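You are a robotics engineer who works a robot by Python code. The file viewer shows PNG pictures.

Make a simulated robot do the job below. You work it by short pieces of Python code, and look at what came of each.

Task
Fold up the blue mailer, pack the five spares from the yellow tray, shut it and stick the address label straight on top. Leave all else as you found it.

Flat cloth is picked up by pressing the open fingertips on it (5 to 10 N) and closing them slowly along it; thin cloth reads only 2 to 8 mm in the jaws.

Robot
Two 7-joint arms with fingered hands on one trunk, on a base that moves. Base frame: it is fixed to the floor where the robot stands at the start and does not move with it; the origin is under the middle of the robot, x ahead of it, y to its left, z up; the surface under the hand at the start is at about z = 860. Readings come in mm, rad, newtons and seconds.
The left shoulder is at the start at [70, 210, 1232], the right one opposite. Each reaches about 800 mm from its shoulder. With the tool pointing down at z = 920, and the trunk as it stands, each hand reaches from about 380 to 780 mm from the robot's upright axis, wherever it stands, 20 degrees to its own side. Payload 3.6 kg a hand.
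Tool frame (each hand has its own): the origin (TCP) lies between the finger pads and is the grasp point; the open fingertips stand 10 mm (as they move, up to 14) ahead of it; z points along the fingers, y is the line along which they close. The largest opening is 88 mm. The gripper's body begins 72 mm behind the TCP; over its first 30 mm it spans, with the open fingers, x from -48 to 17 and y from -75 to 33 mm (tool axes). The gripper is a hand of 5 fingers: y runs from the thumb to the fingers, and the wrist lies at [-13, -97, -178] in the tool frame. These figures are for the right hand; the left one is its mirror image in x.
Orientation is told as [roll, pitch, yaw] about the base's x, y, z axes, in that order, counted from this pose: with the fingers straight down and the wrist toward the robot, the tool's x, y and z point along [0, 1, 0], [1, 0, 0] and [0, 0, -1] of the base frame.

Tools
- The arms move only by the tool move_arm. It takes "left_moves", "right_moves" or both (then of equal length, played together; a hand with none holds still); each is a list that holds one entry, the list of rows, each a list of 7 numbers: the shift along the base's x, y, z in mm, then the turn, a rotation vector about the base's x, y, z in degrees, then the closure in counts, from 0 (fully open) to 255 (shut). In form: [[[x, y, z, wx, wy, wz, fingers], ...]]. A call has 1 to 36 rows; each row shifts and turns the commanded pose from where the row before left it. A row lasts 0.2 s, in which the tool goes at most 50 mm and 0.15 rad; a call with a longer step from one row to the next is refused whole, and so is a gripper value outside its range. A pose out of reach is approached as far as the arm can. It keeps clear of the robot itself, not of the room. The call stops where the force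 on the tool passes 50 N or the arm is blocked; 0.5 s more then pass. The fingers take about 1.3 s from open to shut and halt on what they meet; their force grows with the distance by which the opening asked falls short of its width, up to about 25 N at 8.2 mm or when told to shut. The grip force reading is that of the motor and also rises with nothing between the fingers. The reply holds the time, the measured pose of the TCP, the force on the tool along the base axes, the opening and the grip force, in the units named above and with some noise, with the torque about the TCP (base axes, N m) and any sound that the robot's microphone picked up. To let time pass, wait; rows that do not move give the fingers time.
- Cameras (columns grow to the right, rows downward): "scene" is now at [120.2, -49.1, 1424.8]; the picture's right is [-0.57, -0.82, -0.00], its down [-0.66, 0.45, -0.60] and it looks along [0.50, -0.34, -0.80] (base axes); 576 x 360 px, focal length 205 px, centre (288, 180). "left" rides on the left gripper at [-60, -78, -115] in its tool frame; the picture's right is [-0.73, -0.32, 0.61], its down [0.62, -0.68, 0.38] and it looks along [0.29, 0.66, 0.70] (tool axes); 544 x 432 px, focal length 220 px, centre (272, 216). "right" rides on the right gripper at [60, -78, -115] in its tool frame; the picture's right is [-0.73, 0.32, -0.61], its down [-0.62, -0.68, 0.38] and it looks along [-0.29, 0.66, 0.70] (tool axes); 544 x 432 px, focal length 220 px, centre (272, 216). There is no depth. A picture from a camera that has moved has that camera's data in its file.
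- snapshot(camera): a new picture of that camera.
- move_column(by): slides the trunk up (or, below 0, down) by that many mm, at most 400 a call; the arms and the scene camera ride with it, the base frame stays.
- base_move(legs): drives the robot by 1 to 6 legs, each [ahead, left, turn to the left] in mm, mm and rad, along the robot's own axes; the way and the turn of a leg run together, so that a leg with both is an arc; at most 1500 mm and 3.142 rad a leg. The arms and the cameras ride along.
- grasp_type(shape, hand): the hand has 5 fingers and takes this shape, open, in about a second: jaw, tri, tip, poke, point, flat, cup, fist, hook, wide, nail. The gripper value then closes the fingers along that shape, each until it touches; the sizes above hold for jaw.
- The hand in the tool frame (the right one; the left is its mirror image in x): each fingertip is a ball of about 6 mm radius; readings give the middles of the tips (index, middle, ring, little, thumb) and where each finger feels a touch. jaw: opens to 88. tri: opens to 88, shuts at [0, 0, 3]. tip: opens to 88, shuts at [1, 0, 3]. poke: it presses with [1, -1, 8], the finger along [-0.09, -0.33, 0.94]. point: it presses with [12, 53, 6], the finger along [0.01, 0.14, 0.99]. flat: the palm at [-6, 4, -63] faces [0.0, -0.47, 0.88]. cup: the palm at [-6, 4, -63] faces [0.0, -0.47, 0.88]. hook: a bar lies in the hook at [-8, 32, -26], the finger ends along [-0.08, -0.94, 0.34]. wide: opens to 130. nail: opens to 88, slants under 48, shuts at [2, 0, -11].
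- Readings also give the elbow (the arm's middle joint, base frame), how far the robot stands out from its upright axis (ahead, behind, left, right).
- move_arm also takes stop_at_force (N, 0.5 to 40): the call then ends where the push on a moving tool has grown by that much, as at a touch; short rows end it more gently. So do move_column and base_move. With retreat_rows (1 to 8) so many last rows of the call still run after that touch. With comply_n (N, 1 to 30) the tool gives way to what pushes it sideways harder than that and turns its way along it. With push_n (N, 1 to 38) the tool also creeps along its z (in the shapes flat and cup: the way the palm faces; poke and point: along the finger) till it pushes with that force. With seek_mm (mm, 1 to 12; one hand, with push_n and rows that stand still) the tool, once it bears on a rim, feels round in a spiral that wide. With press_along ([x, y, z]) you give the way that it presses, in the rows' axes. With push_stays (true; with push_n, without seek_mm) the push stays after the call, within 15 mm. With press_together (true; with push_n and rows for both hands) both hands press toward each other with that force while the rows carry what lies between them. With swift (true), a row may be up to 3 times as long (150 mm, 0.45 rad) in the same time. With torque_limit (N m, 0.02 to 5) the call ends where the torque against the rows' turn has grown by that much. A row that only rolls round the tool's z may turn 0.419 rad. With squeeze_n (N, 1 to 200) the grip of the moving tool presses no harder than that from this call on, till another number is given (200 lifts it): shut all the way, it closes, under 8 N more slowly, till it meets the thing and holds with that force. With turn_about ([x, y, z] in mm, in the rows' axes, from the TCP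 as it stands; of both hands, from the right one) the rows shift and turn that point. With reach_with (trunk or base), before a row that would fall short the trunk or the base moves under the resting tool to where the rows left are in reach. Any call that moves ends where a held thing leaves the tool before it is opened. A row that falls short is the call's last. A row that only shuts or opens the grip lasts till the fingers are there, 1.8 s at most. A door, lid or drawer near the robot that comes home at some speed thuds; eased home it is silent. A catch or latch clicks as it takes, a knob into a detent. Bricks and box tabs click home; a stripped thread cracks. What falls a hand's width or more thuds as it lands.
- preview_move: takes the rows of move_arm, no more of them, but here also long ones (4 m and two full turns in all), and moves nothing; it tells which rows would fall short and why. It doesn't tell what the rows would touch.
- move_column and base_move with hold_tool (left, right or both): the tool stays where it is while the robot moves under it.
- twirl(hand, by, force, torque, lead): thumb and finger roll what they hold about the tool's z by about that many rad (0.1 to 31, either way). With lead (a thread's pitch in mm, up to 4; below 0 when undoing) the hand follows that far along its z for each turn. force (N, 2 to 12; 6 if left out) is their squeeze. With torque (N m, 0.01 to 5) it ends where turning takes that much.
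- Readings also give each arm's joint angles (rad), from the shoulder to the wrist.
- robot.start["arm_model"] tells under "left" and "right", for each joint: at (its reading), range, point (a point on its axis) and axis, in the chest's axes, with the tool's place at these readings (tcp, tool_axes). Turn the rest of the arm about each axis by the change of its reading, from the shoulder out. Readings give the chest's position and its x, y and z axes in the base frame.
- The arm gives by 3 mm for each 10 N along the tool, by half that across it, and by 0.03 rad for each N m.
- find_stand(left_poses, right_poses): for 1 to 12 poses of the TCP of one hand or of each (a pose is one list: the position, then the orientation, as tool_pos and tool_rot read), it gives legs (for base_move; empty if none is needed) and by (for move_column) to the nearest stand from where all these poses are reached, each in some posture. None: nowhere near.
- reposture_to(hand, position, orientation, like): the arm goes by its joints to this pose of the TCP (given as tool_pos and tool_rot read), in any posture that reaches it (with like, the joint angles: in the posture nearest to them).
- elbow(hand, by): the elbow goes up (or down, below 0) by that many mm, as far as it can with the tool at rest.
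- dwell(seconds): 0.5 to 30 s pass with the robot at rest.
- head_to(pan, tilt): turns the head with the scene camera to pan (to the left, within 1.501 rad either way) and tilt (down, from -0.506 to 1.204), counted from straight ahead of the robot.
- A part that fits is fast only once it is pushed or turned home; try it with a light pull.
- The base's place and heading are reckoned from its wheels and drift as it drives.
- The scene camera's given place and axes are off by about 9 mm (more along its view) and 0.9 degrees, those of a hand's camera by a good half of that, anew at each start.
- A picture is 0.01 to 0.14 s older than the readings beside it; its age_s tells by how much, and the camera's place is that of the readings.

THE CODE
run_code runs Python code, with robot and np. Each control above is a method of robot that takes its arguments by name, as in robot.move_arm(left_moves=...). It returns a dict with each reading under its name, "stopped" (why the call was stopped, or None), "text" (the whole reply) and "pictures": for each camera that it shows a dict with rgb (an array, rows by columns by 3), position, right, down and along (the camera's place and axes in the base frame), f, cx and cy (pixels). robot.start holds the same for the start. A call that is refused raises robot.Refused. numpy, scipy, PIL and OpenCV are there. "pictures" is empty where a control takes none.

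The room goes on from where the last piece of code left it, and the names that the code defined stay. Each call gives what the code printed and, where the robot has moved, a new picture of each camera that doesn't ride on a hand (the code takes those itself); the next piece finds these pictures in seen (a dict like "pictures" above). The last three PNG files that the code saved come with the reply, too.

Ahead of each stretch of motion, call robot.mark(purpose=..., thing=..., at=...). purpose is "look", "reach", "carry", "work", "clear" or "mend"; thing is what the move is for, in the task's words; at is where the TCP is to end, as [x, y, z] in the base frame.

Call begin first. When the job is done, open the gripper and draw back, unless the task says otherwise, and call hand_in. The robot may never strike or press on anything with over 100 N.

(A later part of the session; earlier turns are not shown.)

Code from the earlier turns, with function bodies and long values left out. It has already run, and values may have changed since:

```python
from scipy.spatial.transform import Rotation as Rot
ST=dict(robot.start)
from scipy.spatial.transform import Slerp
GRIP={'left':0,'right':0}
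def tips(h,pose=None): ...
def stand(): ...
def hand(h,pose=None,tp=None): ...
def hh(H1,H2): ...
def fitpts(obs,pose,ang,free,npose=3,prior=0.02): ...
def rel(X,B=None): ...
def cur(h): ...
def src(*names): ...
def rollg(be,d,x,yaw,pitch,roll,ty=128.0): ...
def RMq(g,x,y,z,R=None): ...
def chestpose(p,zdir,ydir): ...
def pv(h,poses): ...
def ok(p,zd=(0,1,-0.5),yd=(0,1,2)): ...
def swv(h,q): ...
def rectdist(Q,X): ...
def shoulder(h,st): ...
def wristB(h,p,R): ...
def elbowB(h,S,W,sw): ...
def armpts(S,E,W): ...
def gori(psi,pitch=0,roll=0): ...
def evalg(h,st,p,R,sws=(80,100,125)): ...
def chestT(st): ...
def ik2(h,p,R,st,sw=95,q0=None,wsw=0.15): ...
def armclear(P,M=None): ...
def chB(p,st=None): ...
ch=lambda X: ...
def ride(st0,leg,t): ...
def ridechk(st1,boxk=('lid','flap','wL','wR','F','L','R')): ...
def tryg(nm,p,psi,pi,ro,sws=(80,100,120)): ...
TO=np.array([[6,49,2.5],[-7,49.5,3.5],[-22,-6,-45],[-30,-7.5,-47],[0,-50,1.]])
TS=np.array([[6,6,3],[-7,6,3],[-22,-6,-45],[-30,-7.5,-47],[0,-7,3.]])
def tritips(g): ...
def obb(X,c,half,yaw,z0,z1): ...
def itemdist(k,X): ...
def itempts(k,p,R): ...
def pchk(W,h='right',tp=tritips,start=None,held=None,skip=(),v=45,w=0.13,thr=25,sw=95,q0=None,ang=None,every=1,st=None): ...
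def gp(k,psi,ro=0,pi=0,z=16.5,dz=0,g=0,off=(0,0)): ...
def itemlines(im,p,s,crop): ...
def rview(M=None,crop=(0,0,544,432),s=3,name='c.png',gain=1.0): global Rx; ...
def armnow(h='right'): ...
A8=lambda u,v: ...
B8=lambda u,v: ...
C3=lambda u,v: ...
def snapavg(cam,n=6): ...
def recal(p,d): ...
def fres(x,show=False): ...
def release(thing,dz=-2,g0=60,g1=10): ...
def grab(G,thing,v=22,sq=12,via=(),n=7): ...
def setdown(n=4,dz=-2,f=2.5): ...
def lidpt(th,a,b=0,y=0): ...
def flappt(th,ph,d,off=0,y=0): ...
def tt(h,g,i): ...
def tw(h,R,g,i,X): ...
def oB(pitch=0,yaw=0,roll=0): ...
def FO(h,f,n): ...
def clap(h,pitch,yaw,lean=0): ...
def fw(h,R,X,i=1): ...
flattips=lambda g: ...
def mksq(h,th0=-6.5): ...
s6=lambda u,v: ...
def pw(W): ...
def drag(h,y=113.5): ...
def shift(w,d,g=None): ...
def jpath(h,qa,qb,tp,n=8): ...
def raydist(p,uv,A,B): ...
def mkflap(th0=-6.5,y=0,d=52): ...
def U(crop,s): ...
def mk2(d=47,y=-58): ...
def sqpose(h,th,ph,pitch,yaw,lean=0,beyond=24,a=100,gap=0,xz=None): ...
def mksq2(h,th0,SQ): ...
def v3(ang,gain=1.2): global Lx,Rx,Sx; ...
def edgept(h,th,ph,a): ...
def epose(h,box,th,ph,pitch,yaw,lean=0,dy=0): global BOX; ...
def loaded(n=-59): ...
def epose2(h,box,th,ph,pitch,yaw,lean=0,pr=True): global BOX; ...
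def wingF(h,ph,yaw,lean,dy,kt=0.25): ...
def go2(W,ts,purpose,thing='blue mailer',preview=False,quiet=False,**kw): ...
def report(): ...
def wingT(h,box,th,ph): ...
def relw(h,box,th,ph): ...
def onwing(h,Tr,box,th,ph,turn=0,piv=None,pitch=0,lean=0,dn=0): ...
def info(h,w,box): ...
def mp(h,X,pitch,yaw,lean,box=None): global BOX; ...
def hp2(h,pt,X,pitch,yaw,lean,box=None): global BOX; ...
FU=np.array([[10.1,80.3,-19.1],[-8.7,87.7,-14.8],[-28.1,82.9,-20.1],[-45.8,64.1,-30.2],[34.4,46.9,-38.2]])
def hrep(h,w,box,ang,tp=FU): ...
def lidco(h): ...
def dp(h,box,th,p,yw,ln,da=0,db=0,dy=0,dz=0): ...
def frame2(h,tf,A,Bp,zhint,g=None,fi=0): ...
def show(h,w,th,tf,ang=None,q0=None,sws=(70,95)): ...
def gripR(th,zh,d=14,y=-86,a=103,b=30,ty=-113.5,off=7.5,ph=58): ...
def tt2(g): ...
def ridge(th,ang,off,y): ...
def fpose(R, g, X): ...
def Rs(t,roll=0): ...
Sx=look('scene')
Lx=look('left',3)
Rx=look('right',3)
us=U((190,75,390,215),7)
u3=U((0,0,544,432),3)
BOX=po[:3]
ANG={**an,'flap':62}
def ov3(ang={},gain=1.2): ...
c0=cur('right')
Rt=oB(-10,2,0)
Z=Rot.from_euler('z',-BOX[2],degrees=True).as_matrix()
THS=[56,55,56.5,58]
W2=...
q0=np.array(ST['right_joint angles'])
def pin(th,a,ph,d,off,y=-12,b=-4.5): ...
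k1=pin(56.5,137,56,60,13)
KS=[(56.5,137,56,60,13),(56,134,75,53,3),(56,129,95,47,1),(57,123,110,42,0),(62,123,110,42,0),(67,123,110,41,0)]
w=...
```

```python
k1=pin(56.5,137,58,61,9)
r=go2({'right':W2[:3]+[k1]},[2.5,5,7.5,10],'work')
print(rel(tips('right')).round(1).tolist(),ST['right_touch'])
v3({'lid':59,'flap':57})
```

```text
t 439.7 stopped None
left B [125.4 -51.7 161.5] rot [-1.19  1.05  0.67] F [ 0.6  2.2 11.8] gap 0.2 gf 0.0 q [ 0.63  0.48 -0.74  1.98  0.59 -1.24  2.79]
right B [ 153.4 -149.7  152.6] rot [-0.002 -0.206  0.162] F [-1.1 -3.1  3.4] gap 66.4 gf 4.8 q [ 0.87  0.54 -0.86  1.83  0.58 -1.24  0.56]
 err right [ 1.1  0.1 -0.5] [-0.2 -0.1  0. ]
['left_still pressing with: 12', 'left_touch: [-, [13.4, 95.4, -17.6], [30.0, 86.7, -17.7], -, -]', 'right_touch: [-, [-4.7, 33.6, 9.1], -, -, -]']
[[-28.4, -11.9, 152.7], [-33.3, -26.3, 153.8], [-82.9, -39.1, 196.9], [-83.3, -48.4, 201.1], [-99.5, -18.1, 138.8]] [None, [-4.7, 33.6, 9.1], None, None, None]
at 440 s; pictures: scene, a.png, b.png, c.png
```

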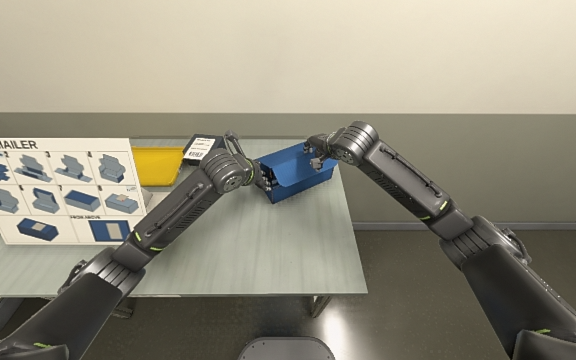

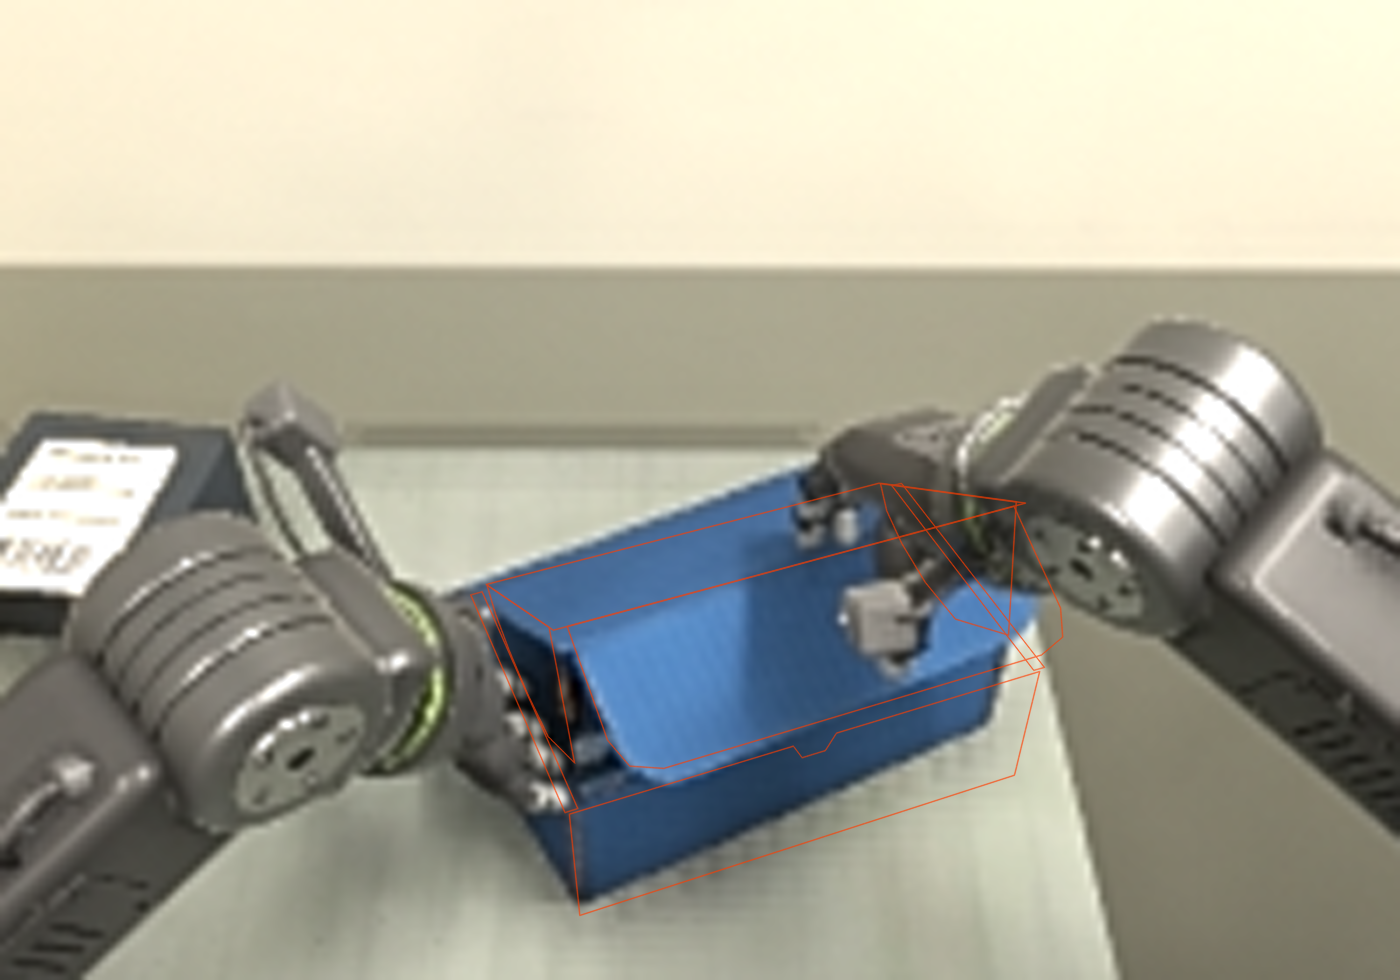

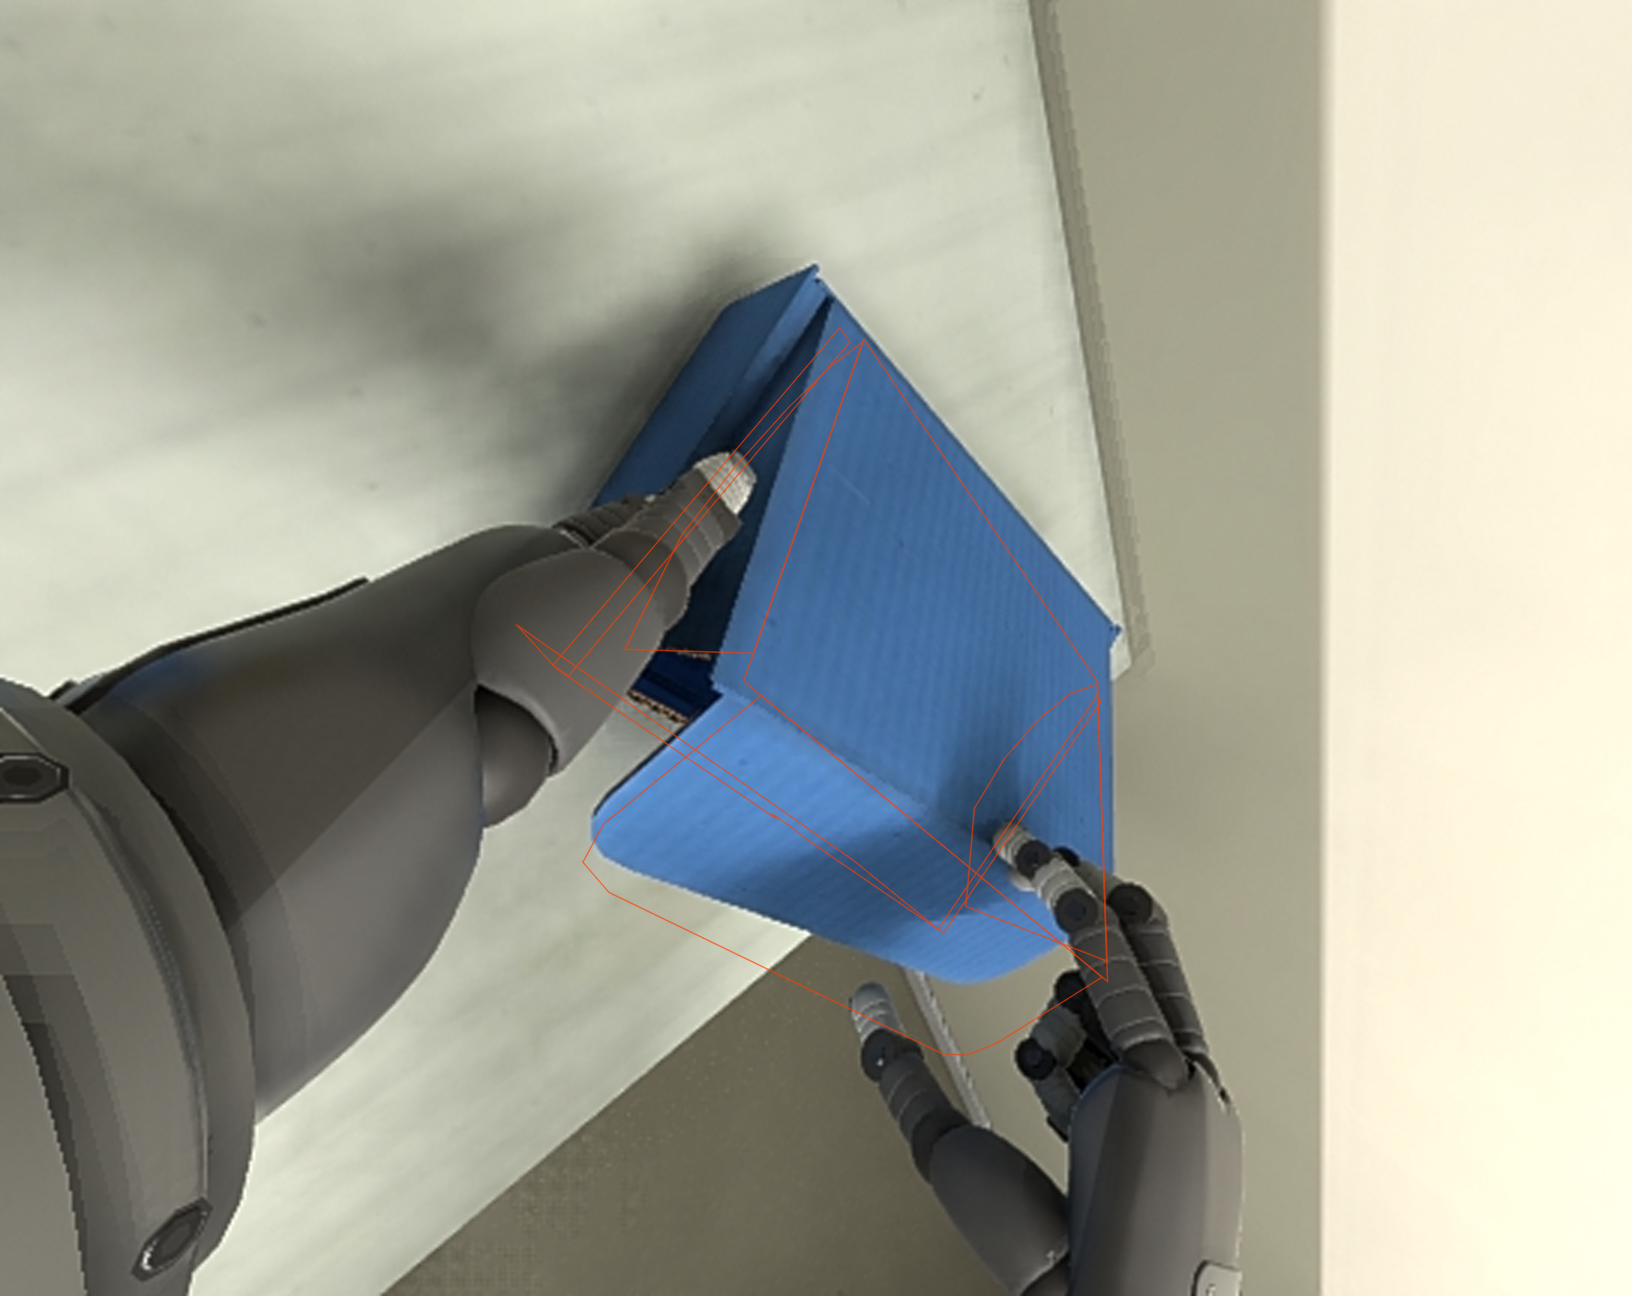

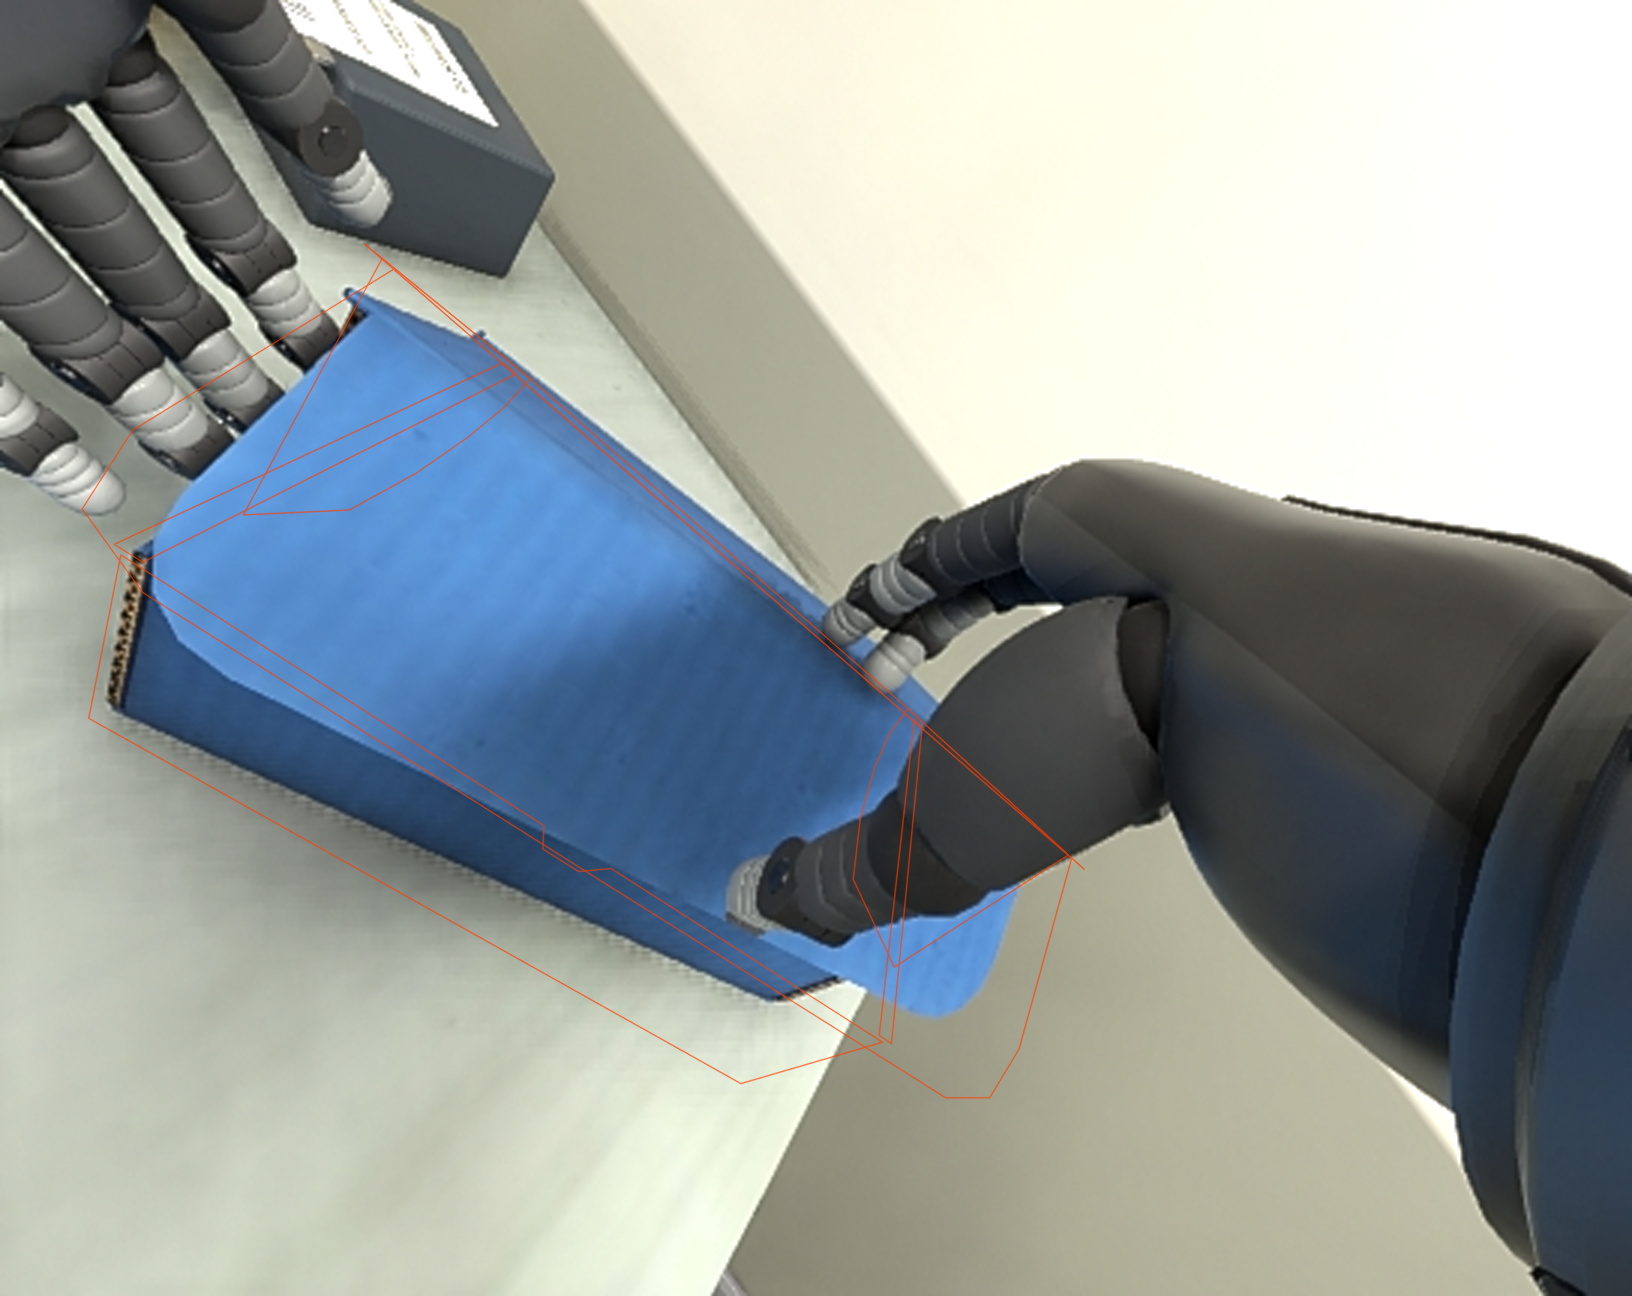

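```python
obs=[(Rx,'base',3,u3(118,710)),(Rx,'base',2,u3(772,1000)),(Rx,'lid',1,u3(348,294)),(Rx,'F',(76,-116),u3(143,548)),
(Lx,'lid',1,u3(715,685)),(Lx,'lid',0,u3(833,302)),(Lx,'lid',3,u3(1112,640)),
(Sx,'base',3,us(582,903)),(Sx,'base',2,us(990,722))]
po,an=fitpts(obs,[BOX[0]+15,BOX[1]+5,29],{**ANG,'lid':60},['lid'])
BOX=po[:3];ANG={**an,'flap':57}
ov3()
th=ANG['lid']-2.5
for h in('left','right'):print(h,rel(tips(h)).round(1).tolist())
print(th,lidpt(th,149.5),flappt(th,57,69))
```

```text
pose [221.7 -96.4  28.3   0.    0.    0. ] {'B': 87.5, 'lid': 63.7, 'eBR': 90.0, 'wR': 91.0, 'iR': 92.0, 'F': 92.0, 'eBL': 90.0, 'eFR': 90.0, 'R': 90.0, 'sR': 88.0, 'eFL': 90.0, 'L': 90.5, 'sL': 88.0, 'iL': 91.0, 'wL': 91.0, 'flap': 62.0} res [ 5.1  2.1  2.2 11.5  2.5  4.   6.3  1.1  1.3]
left [[-18.9, 121.2, 95.6], [-31.6, 119.1, 77.8], [-51.6, 118.6, 78.0], [-77.7, 128.5, 87.5], [-13.8, 131.7, 140.4]]
right [[-46.6, -12.7, 152.7], [-53.2, -26.4, 153.8], [-103.9, -33.3, 196.9], [-105.4, -42.5, 201.1], [-117.9, -10.4, 138.8]]
61.16144128931701 [-50.9966196    0.         146.83913013] [-111.82848709    0.          114.2740584 ]
at 440 s; pictures: a.png, b.png, c.png
```

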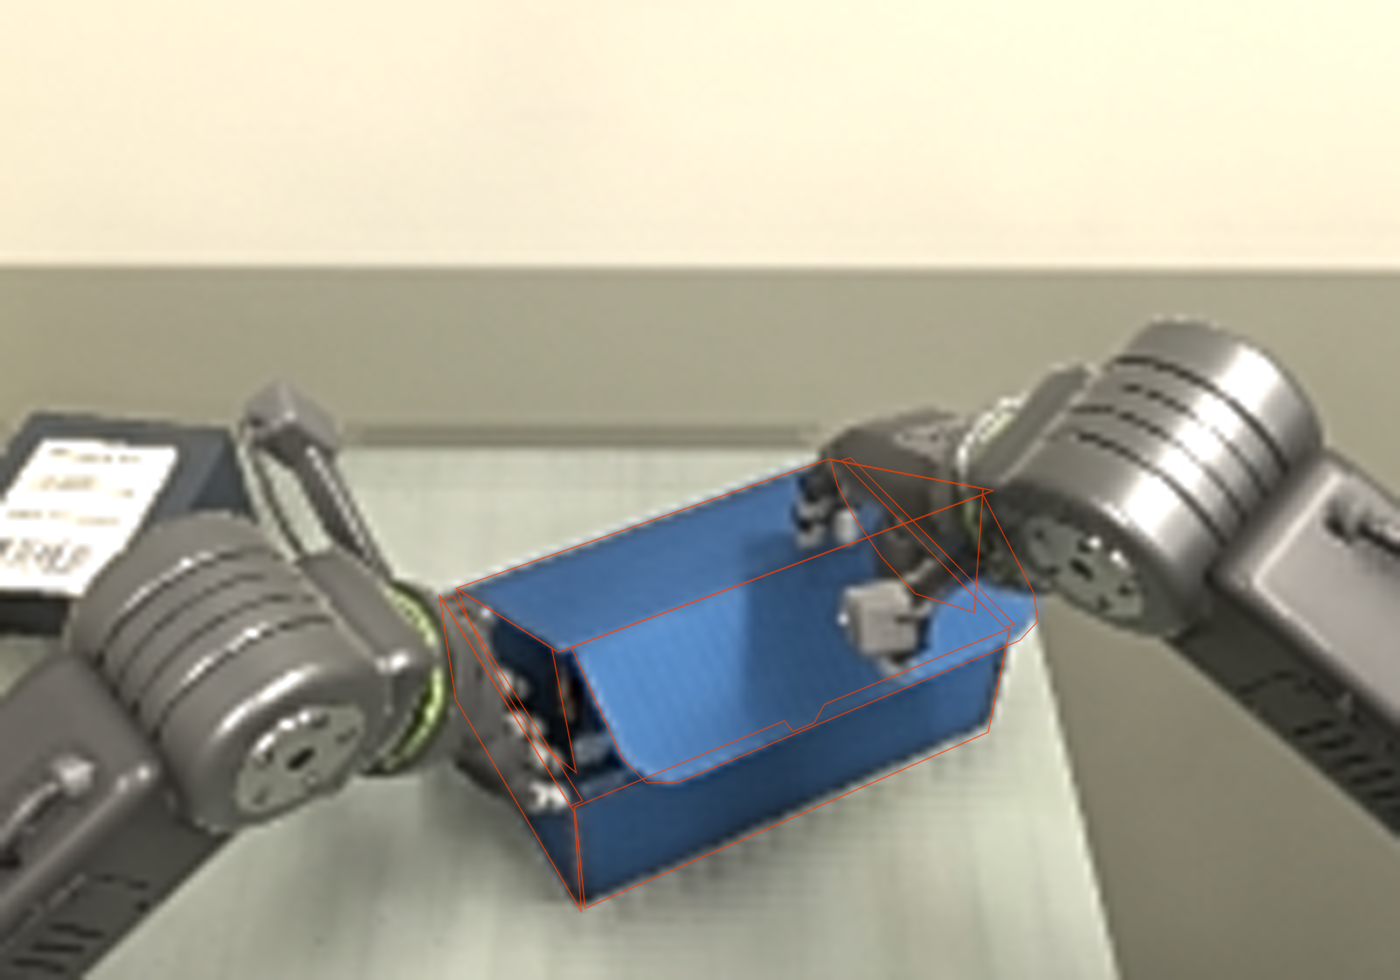

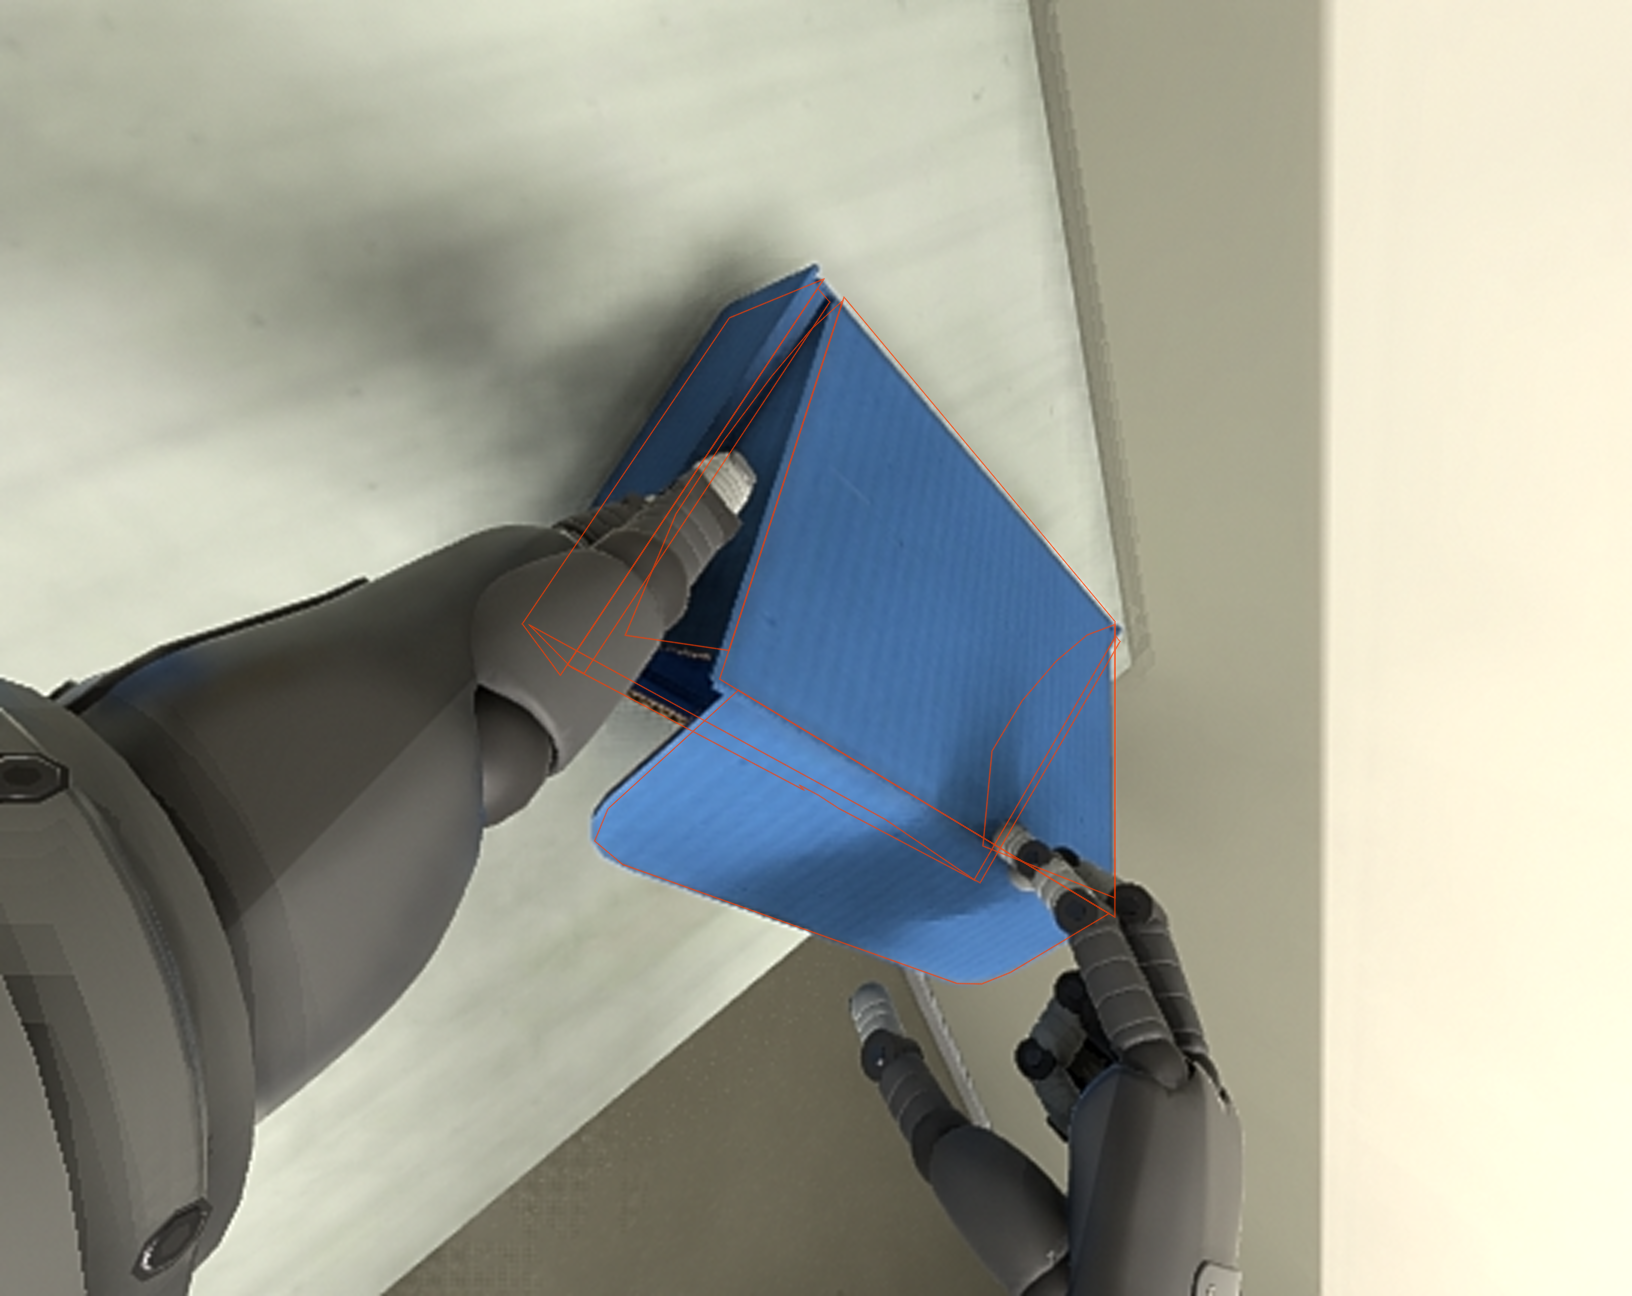

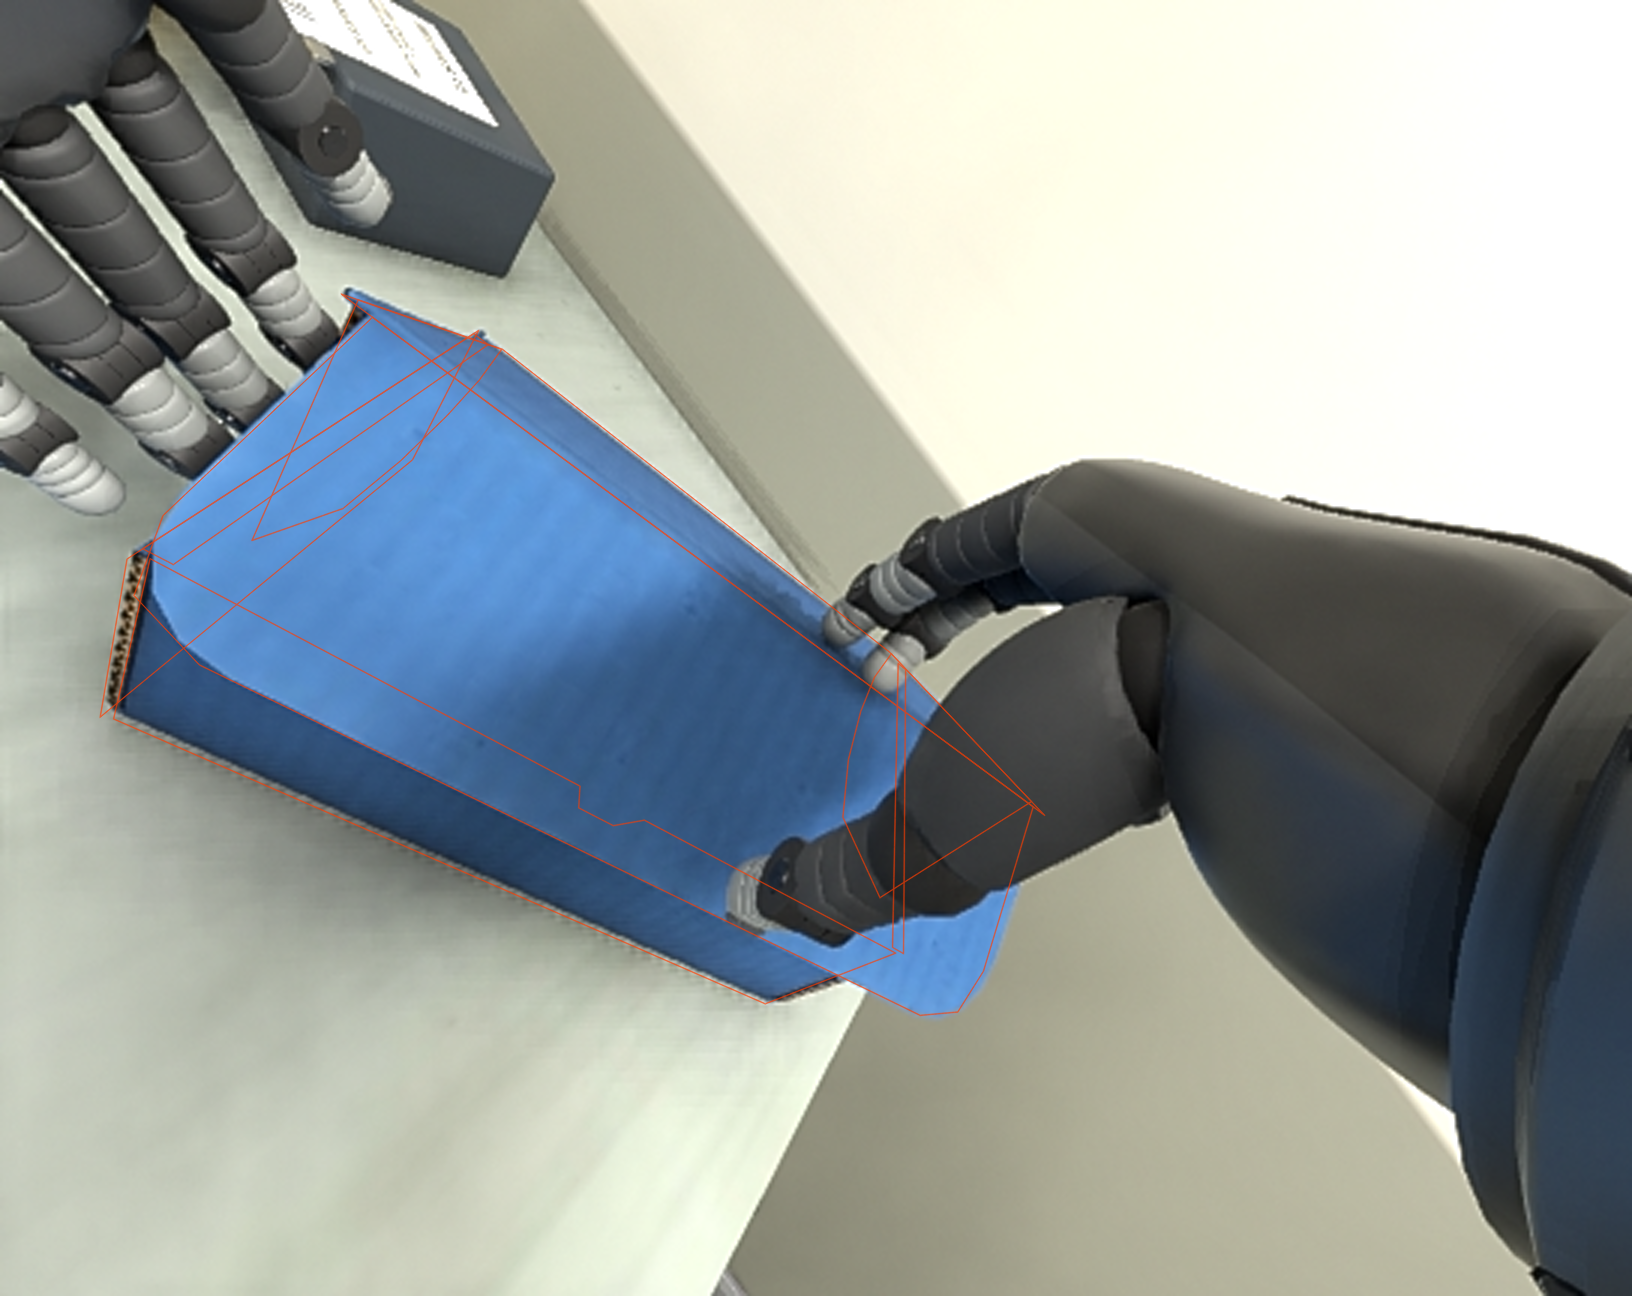

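```python
W3=[pin(58.5,144,57,64,15,y=2,b=-5.5),pin(58,135,57,60,11,y=16,b=-5),pin(57,127,59,57,7,y=26)]
q0=np.array(ST['right_joint angles'])
for w in W3+[pin(57,120,110,42,0,y=26),pin(67,120,110,41,0,y=26)]:
    T=rel(tritips(w[2])@w[1].T+w[0]);print(T[[0,1,4]].round().tolist(),round(w[2]),hh(hand('right',w,tritips(w[2])),hand('left',cur('left'),FU)),ik2('right',*w[:2],stand(),sw=66,q0=q0)[:3])
print(GRIP)
D=go2({'right':W3},[3,5.5,8],'work',preview=True)
print([np.linalg.norm(Rot.from_matrix(D['right'][i+1][1]@D['right'][i][1].T).as_rotvec()).round(3) for i in range(8)])
```

```text
[[-40.0, 2.0, 155.0], [-39.0, -11.0, 154.0], [-112.0, -4.0, 139.0]] 76 (113, 'cam', 'collar') (array([ 1.03320467,  0.62643712, -1.08653945,  1.78245038,  0.72802164,
       -1.02625934,  0.58405303]), np.float64(4.3853454373378717e-11), (np.float64(0.3874606604986346), 6))
[[-32.0, 16.0, 151.0], [-31.0, 3.0, 150.0], [-106.0, 10.0, 139.0]] 71 (96, 'cam', 'collar') (array([ 1.07387508,  0.56760373, -1.11597222,  1.73595287,  0.75518728,
       -1.08452583,  0.5887321 ]), np.float64(1.599411640852527e-11), (np.float64(0.3291941716757103), 6))
[[-24.0, 26.0, 148.0], [-24.0, 13.0, 147.0], [-100.0, 20.0, 137.0]] 67 (83, 'cam', 'collar') (array([ 1.09581745,  0.525026  , -1.13538593,  1.69878804,  0.76256994,
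       -1.1073801 ,  0.59489729]), np.float64(2.649762484554652e-10), (np.float64(0.3063398977406795), 6))
[[-18.0, 26.0, 144.0], [-18.0, 13.0, 144.0], [-55.0, 20.0, 115.0]] 156 (84, 'cam', 'palm') (array([ 0.86762464,  0.60275129, -1.16321621,  1.75931155,  0.0068399 ,
       -0.59993547,  1.05707545]), np.float64(6.125668809262909e-11), (np.float64(0.7539584489942204), 4))
[[-29.0, 26.0, 126.0], [-28.0, 13.0, 126.0], [-60.0, 20.0, 92.0]] 158 (87, 'index', 'index') (array([ 0.75795444,  0.61617614, -1.17884916,  1.72725689, -0.51807352,
       -0.48804425,  1.47226063]), np.float64(5.843610692062587e-13), (np.float64(0.7860131067046046), 4))
{'left': 0, 'right': 76}
every row is in reach
[np.float64(0.022), np.float64(0.041), np.float64(0.049), np.float64(0.023), np.float64(0.028), np.float64(0.016), np.float64(0.011), np.float64(0.006)]
at 440 s; pictures: scene
```

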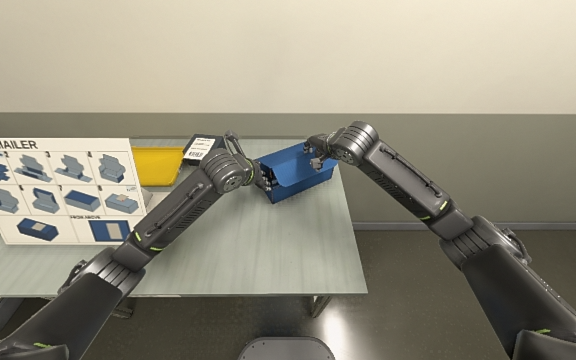

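```python
W3=[(w[0],w[1],76) for w in W3]
r=go2({'right':W3},[3,5.5,8],'work')
print(rel(tips('right')).round(1).tolist(),ST['right_touch'])
v3({'lid':59.5,'flap':59})
```

```text
t 441.9 stopped None
left B [126.6 -50.9 160.6] rot [-1.182  1.06   0.68 ] F [-2.2  1.9  6.2] gap 0.2 gf 0.1 q [ 0.63  0.48 -0.73  1.98  0.6  -1.25  2.79]
right B [ 159.8 -108.3  148.7] rot [ 0.    -0.146  0.28 ] F [-0.4  0.6  0.9] gap 62.4 gf 0.2 q [ 0.94  0.43 -0.91  1.7   0.66 -1.23  0.46]
 err right [ 2.  -0.3  0.2] [-0.1  0.1  0. ]
['left_still pressing with: 12', 'left_touch: [-, [11.5, 94.5, -13.6], -, -, -]', 'right_touch: [-, -, -, -, [-0.5, -36.3, 7.8]]']
[[-23.4, 25.6, 147.9], [-22.9, 11.8, 147.8], [-73.5, -1.9, 190.1], [-74.6, -12.1, 195.3], [-96.8, 18.6, 136.1]] [None, None, None, None, [-0.5, -36.3, 7.8]]
at 442 s; pictures: scene, a.png, b.png, c.png
```

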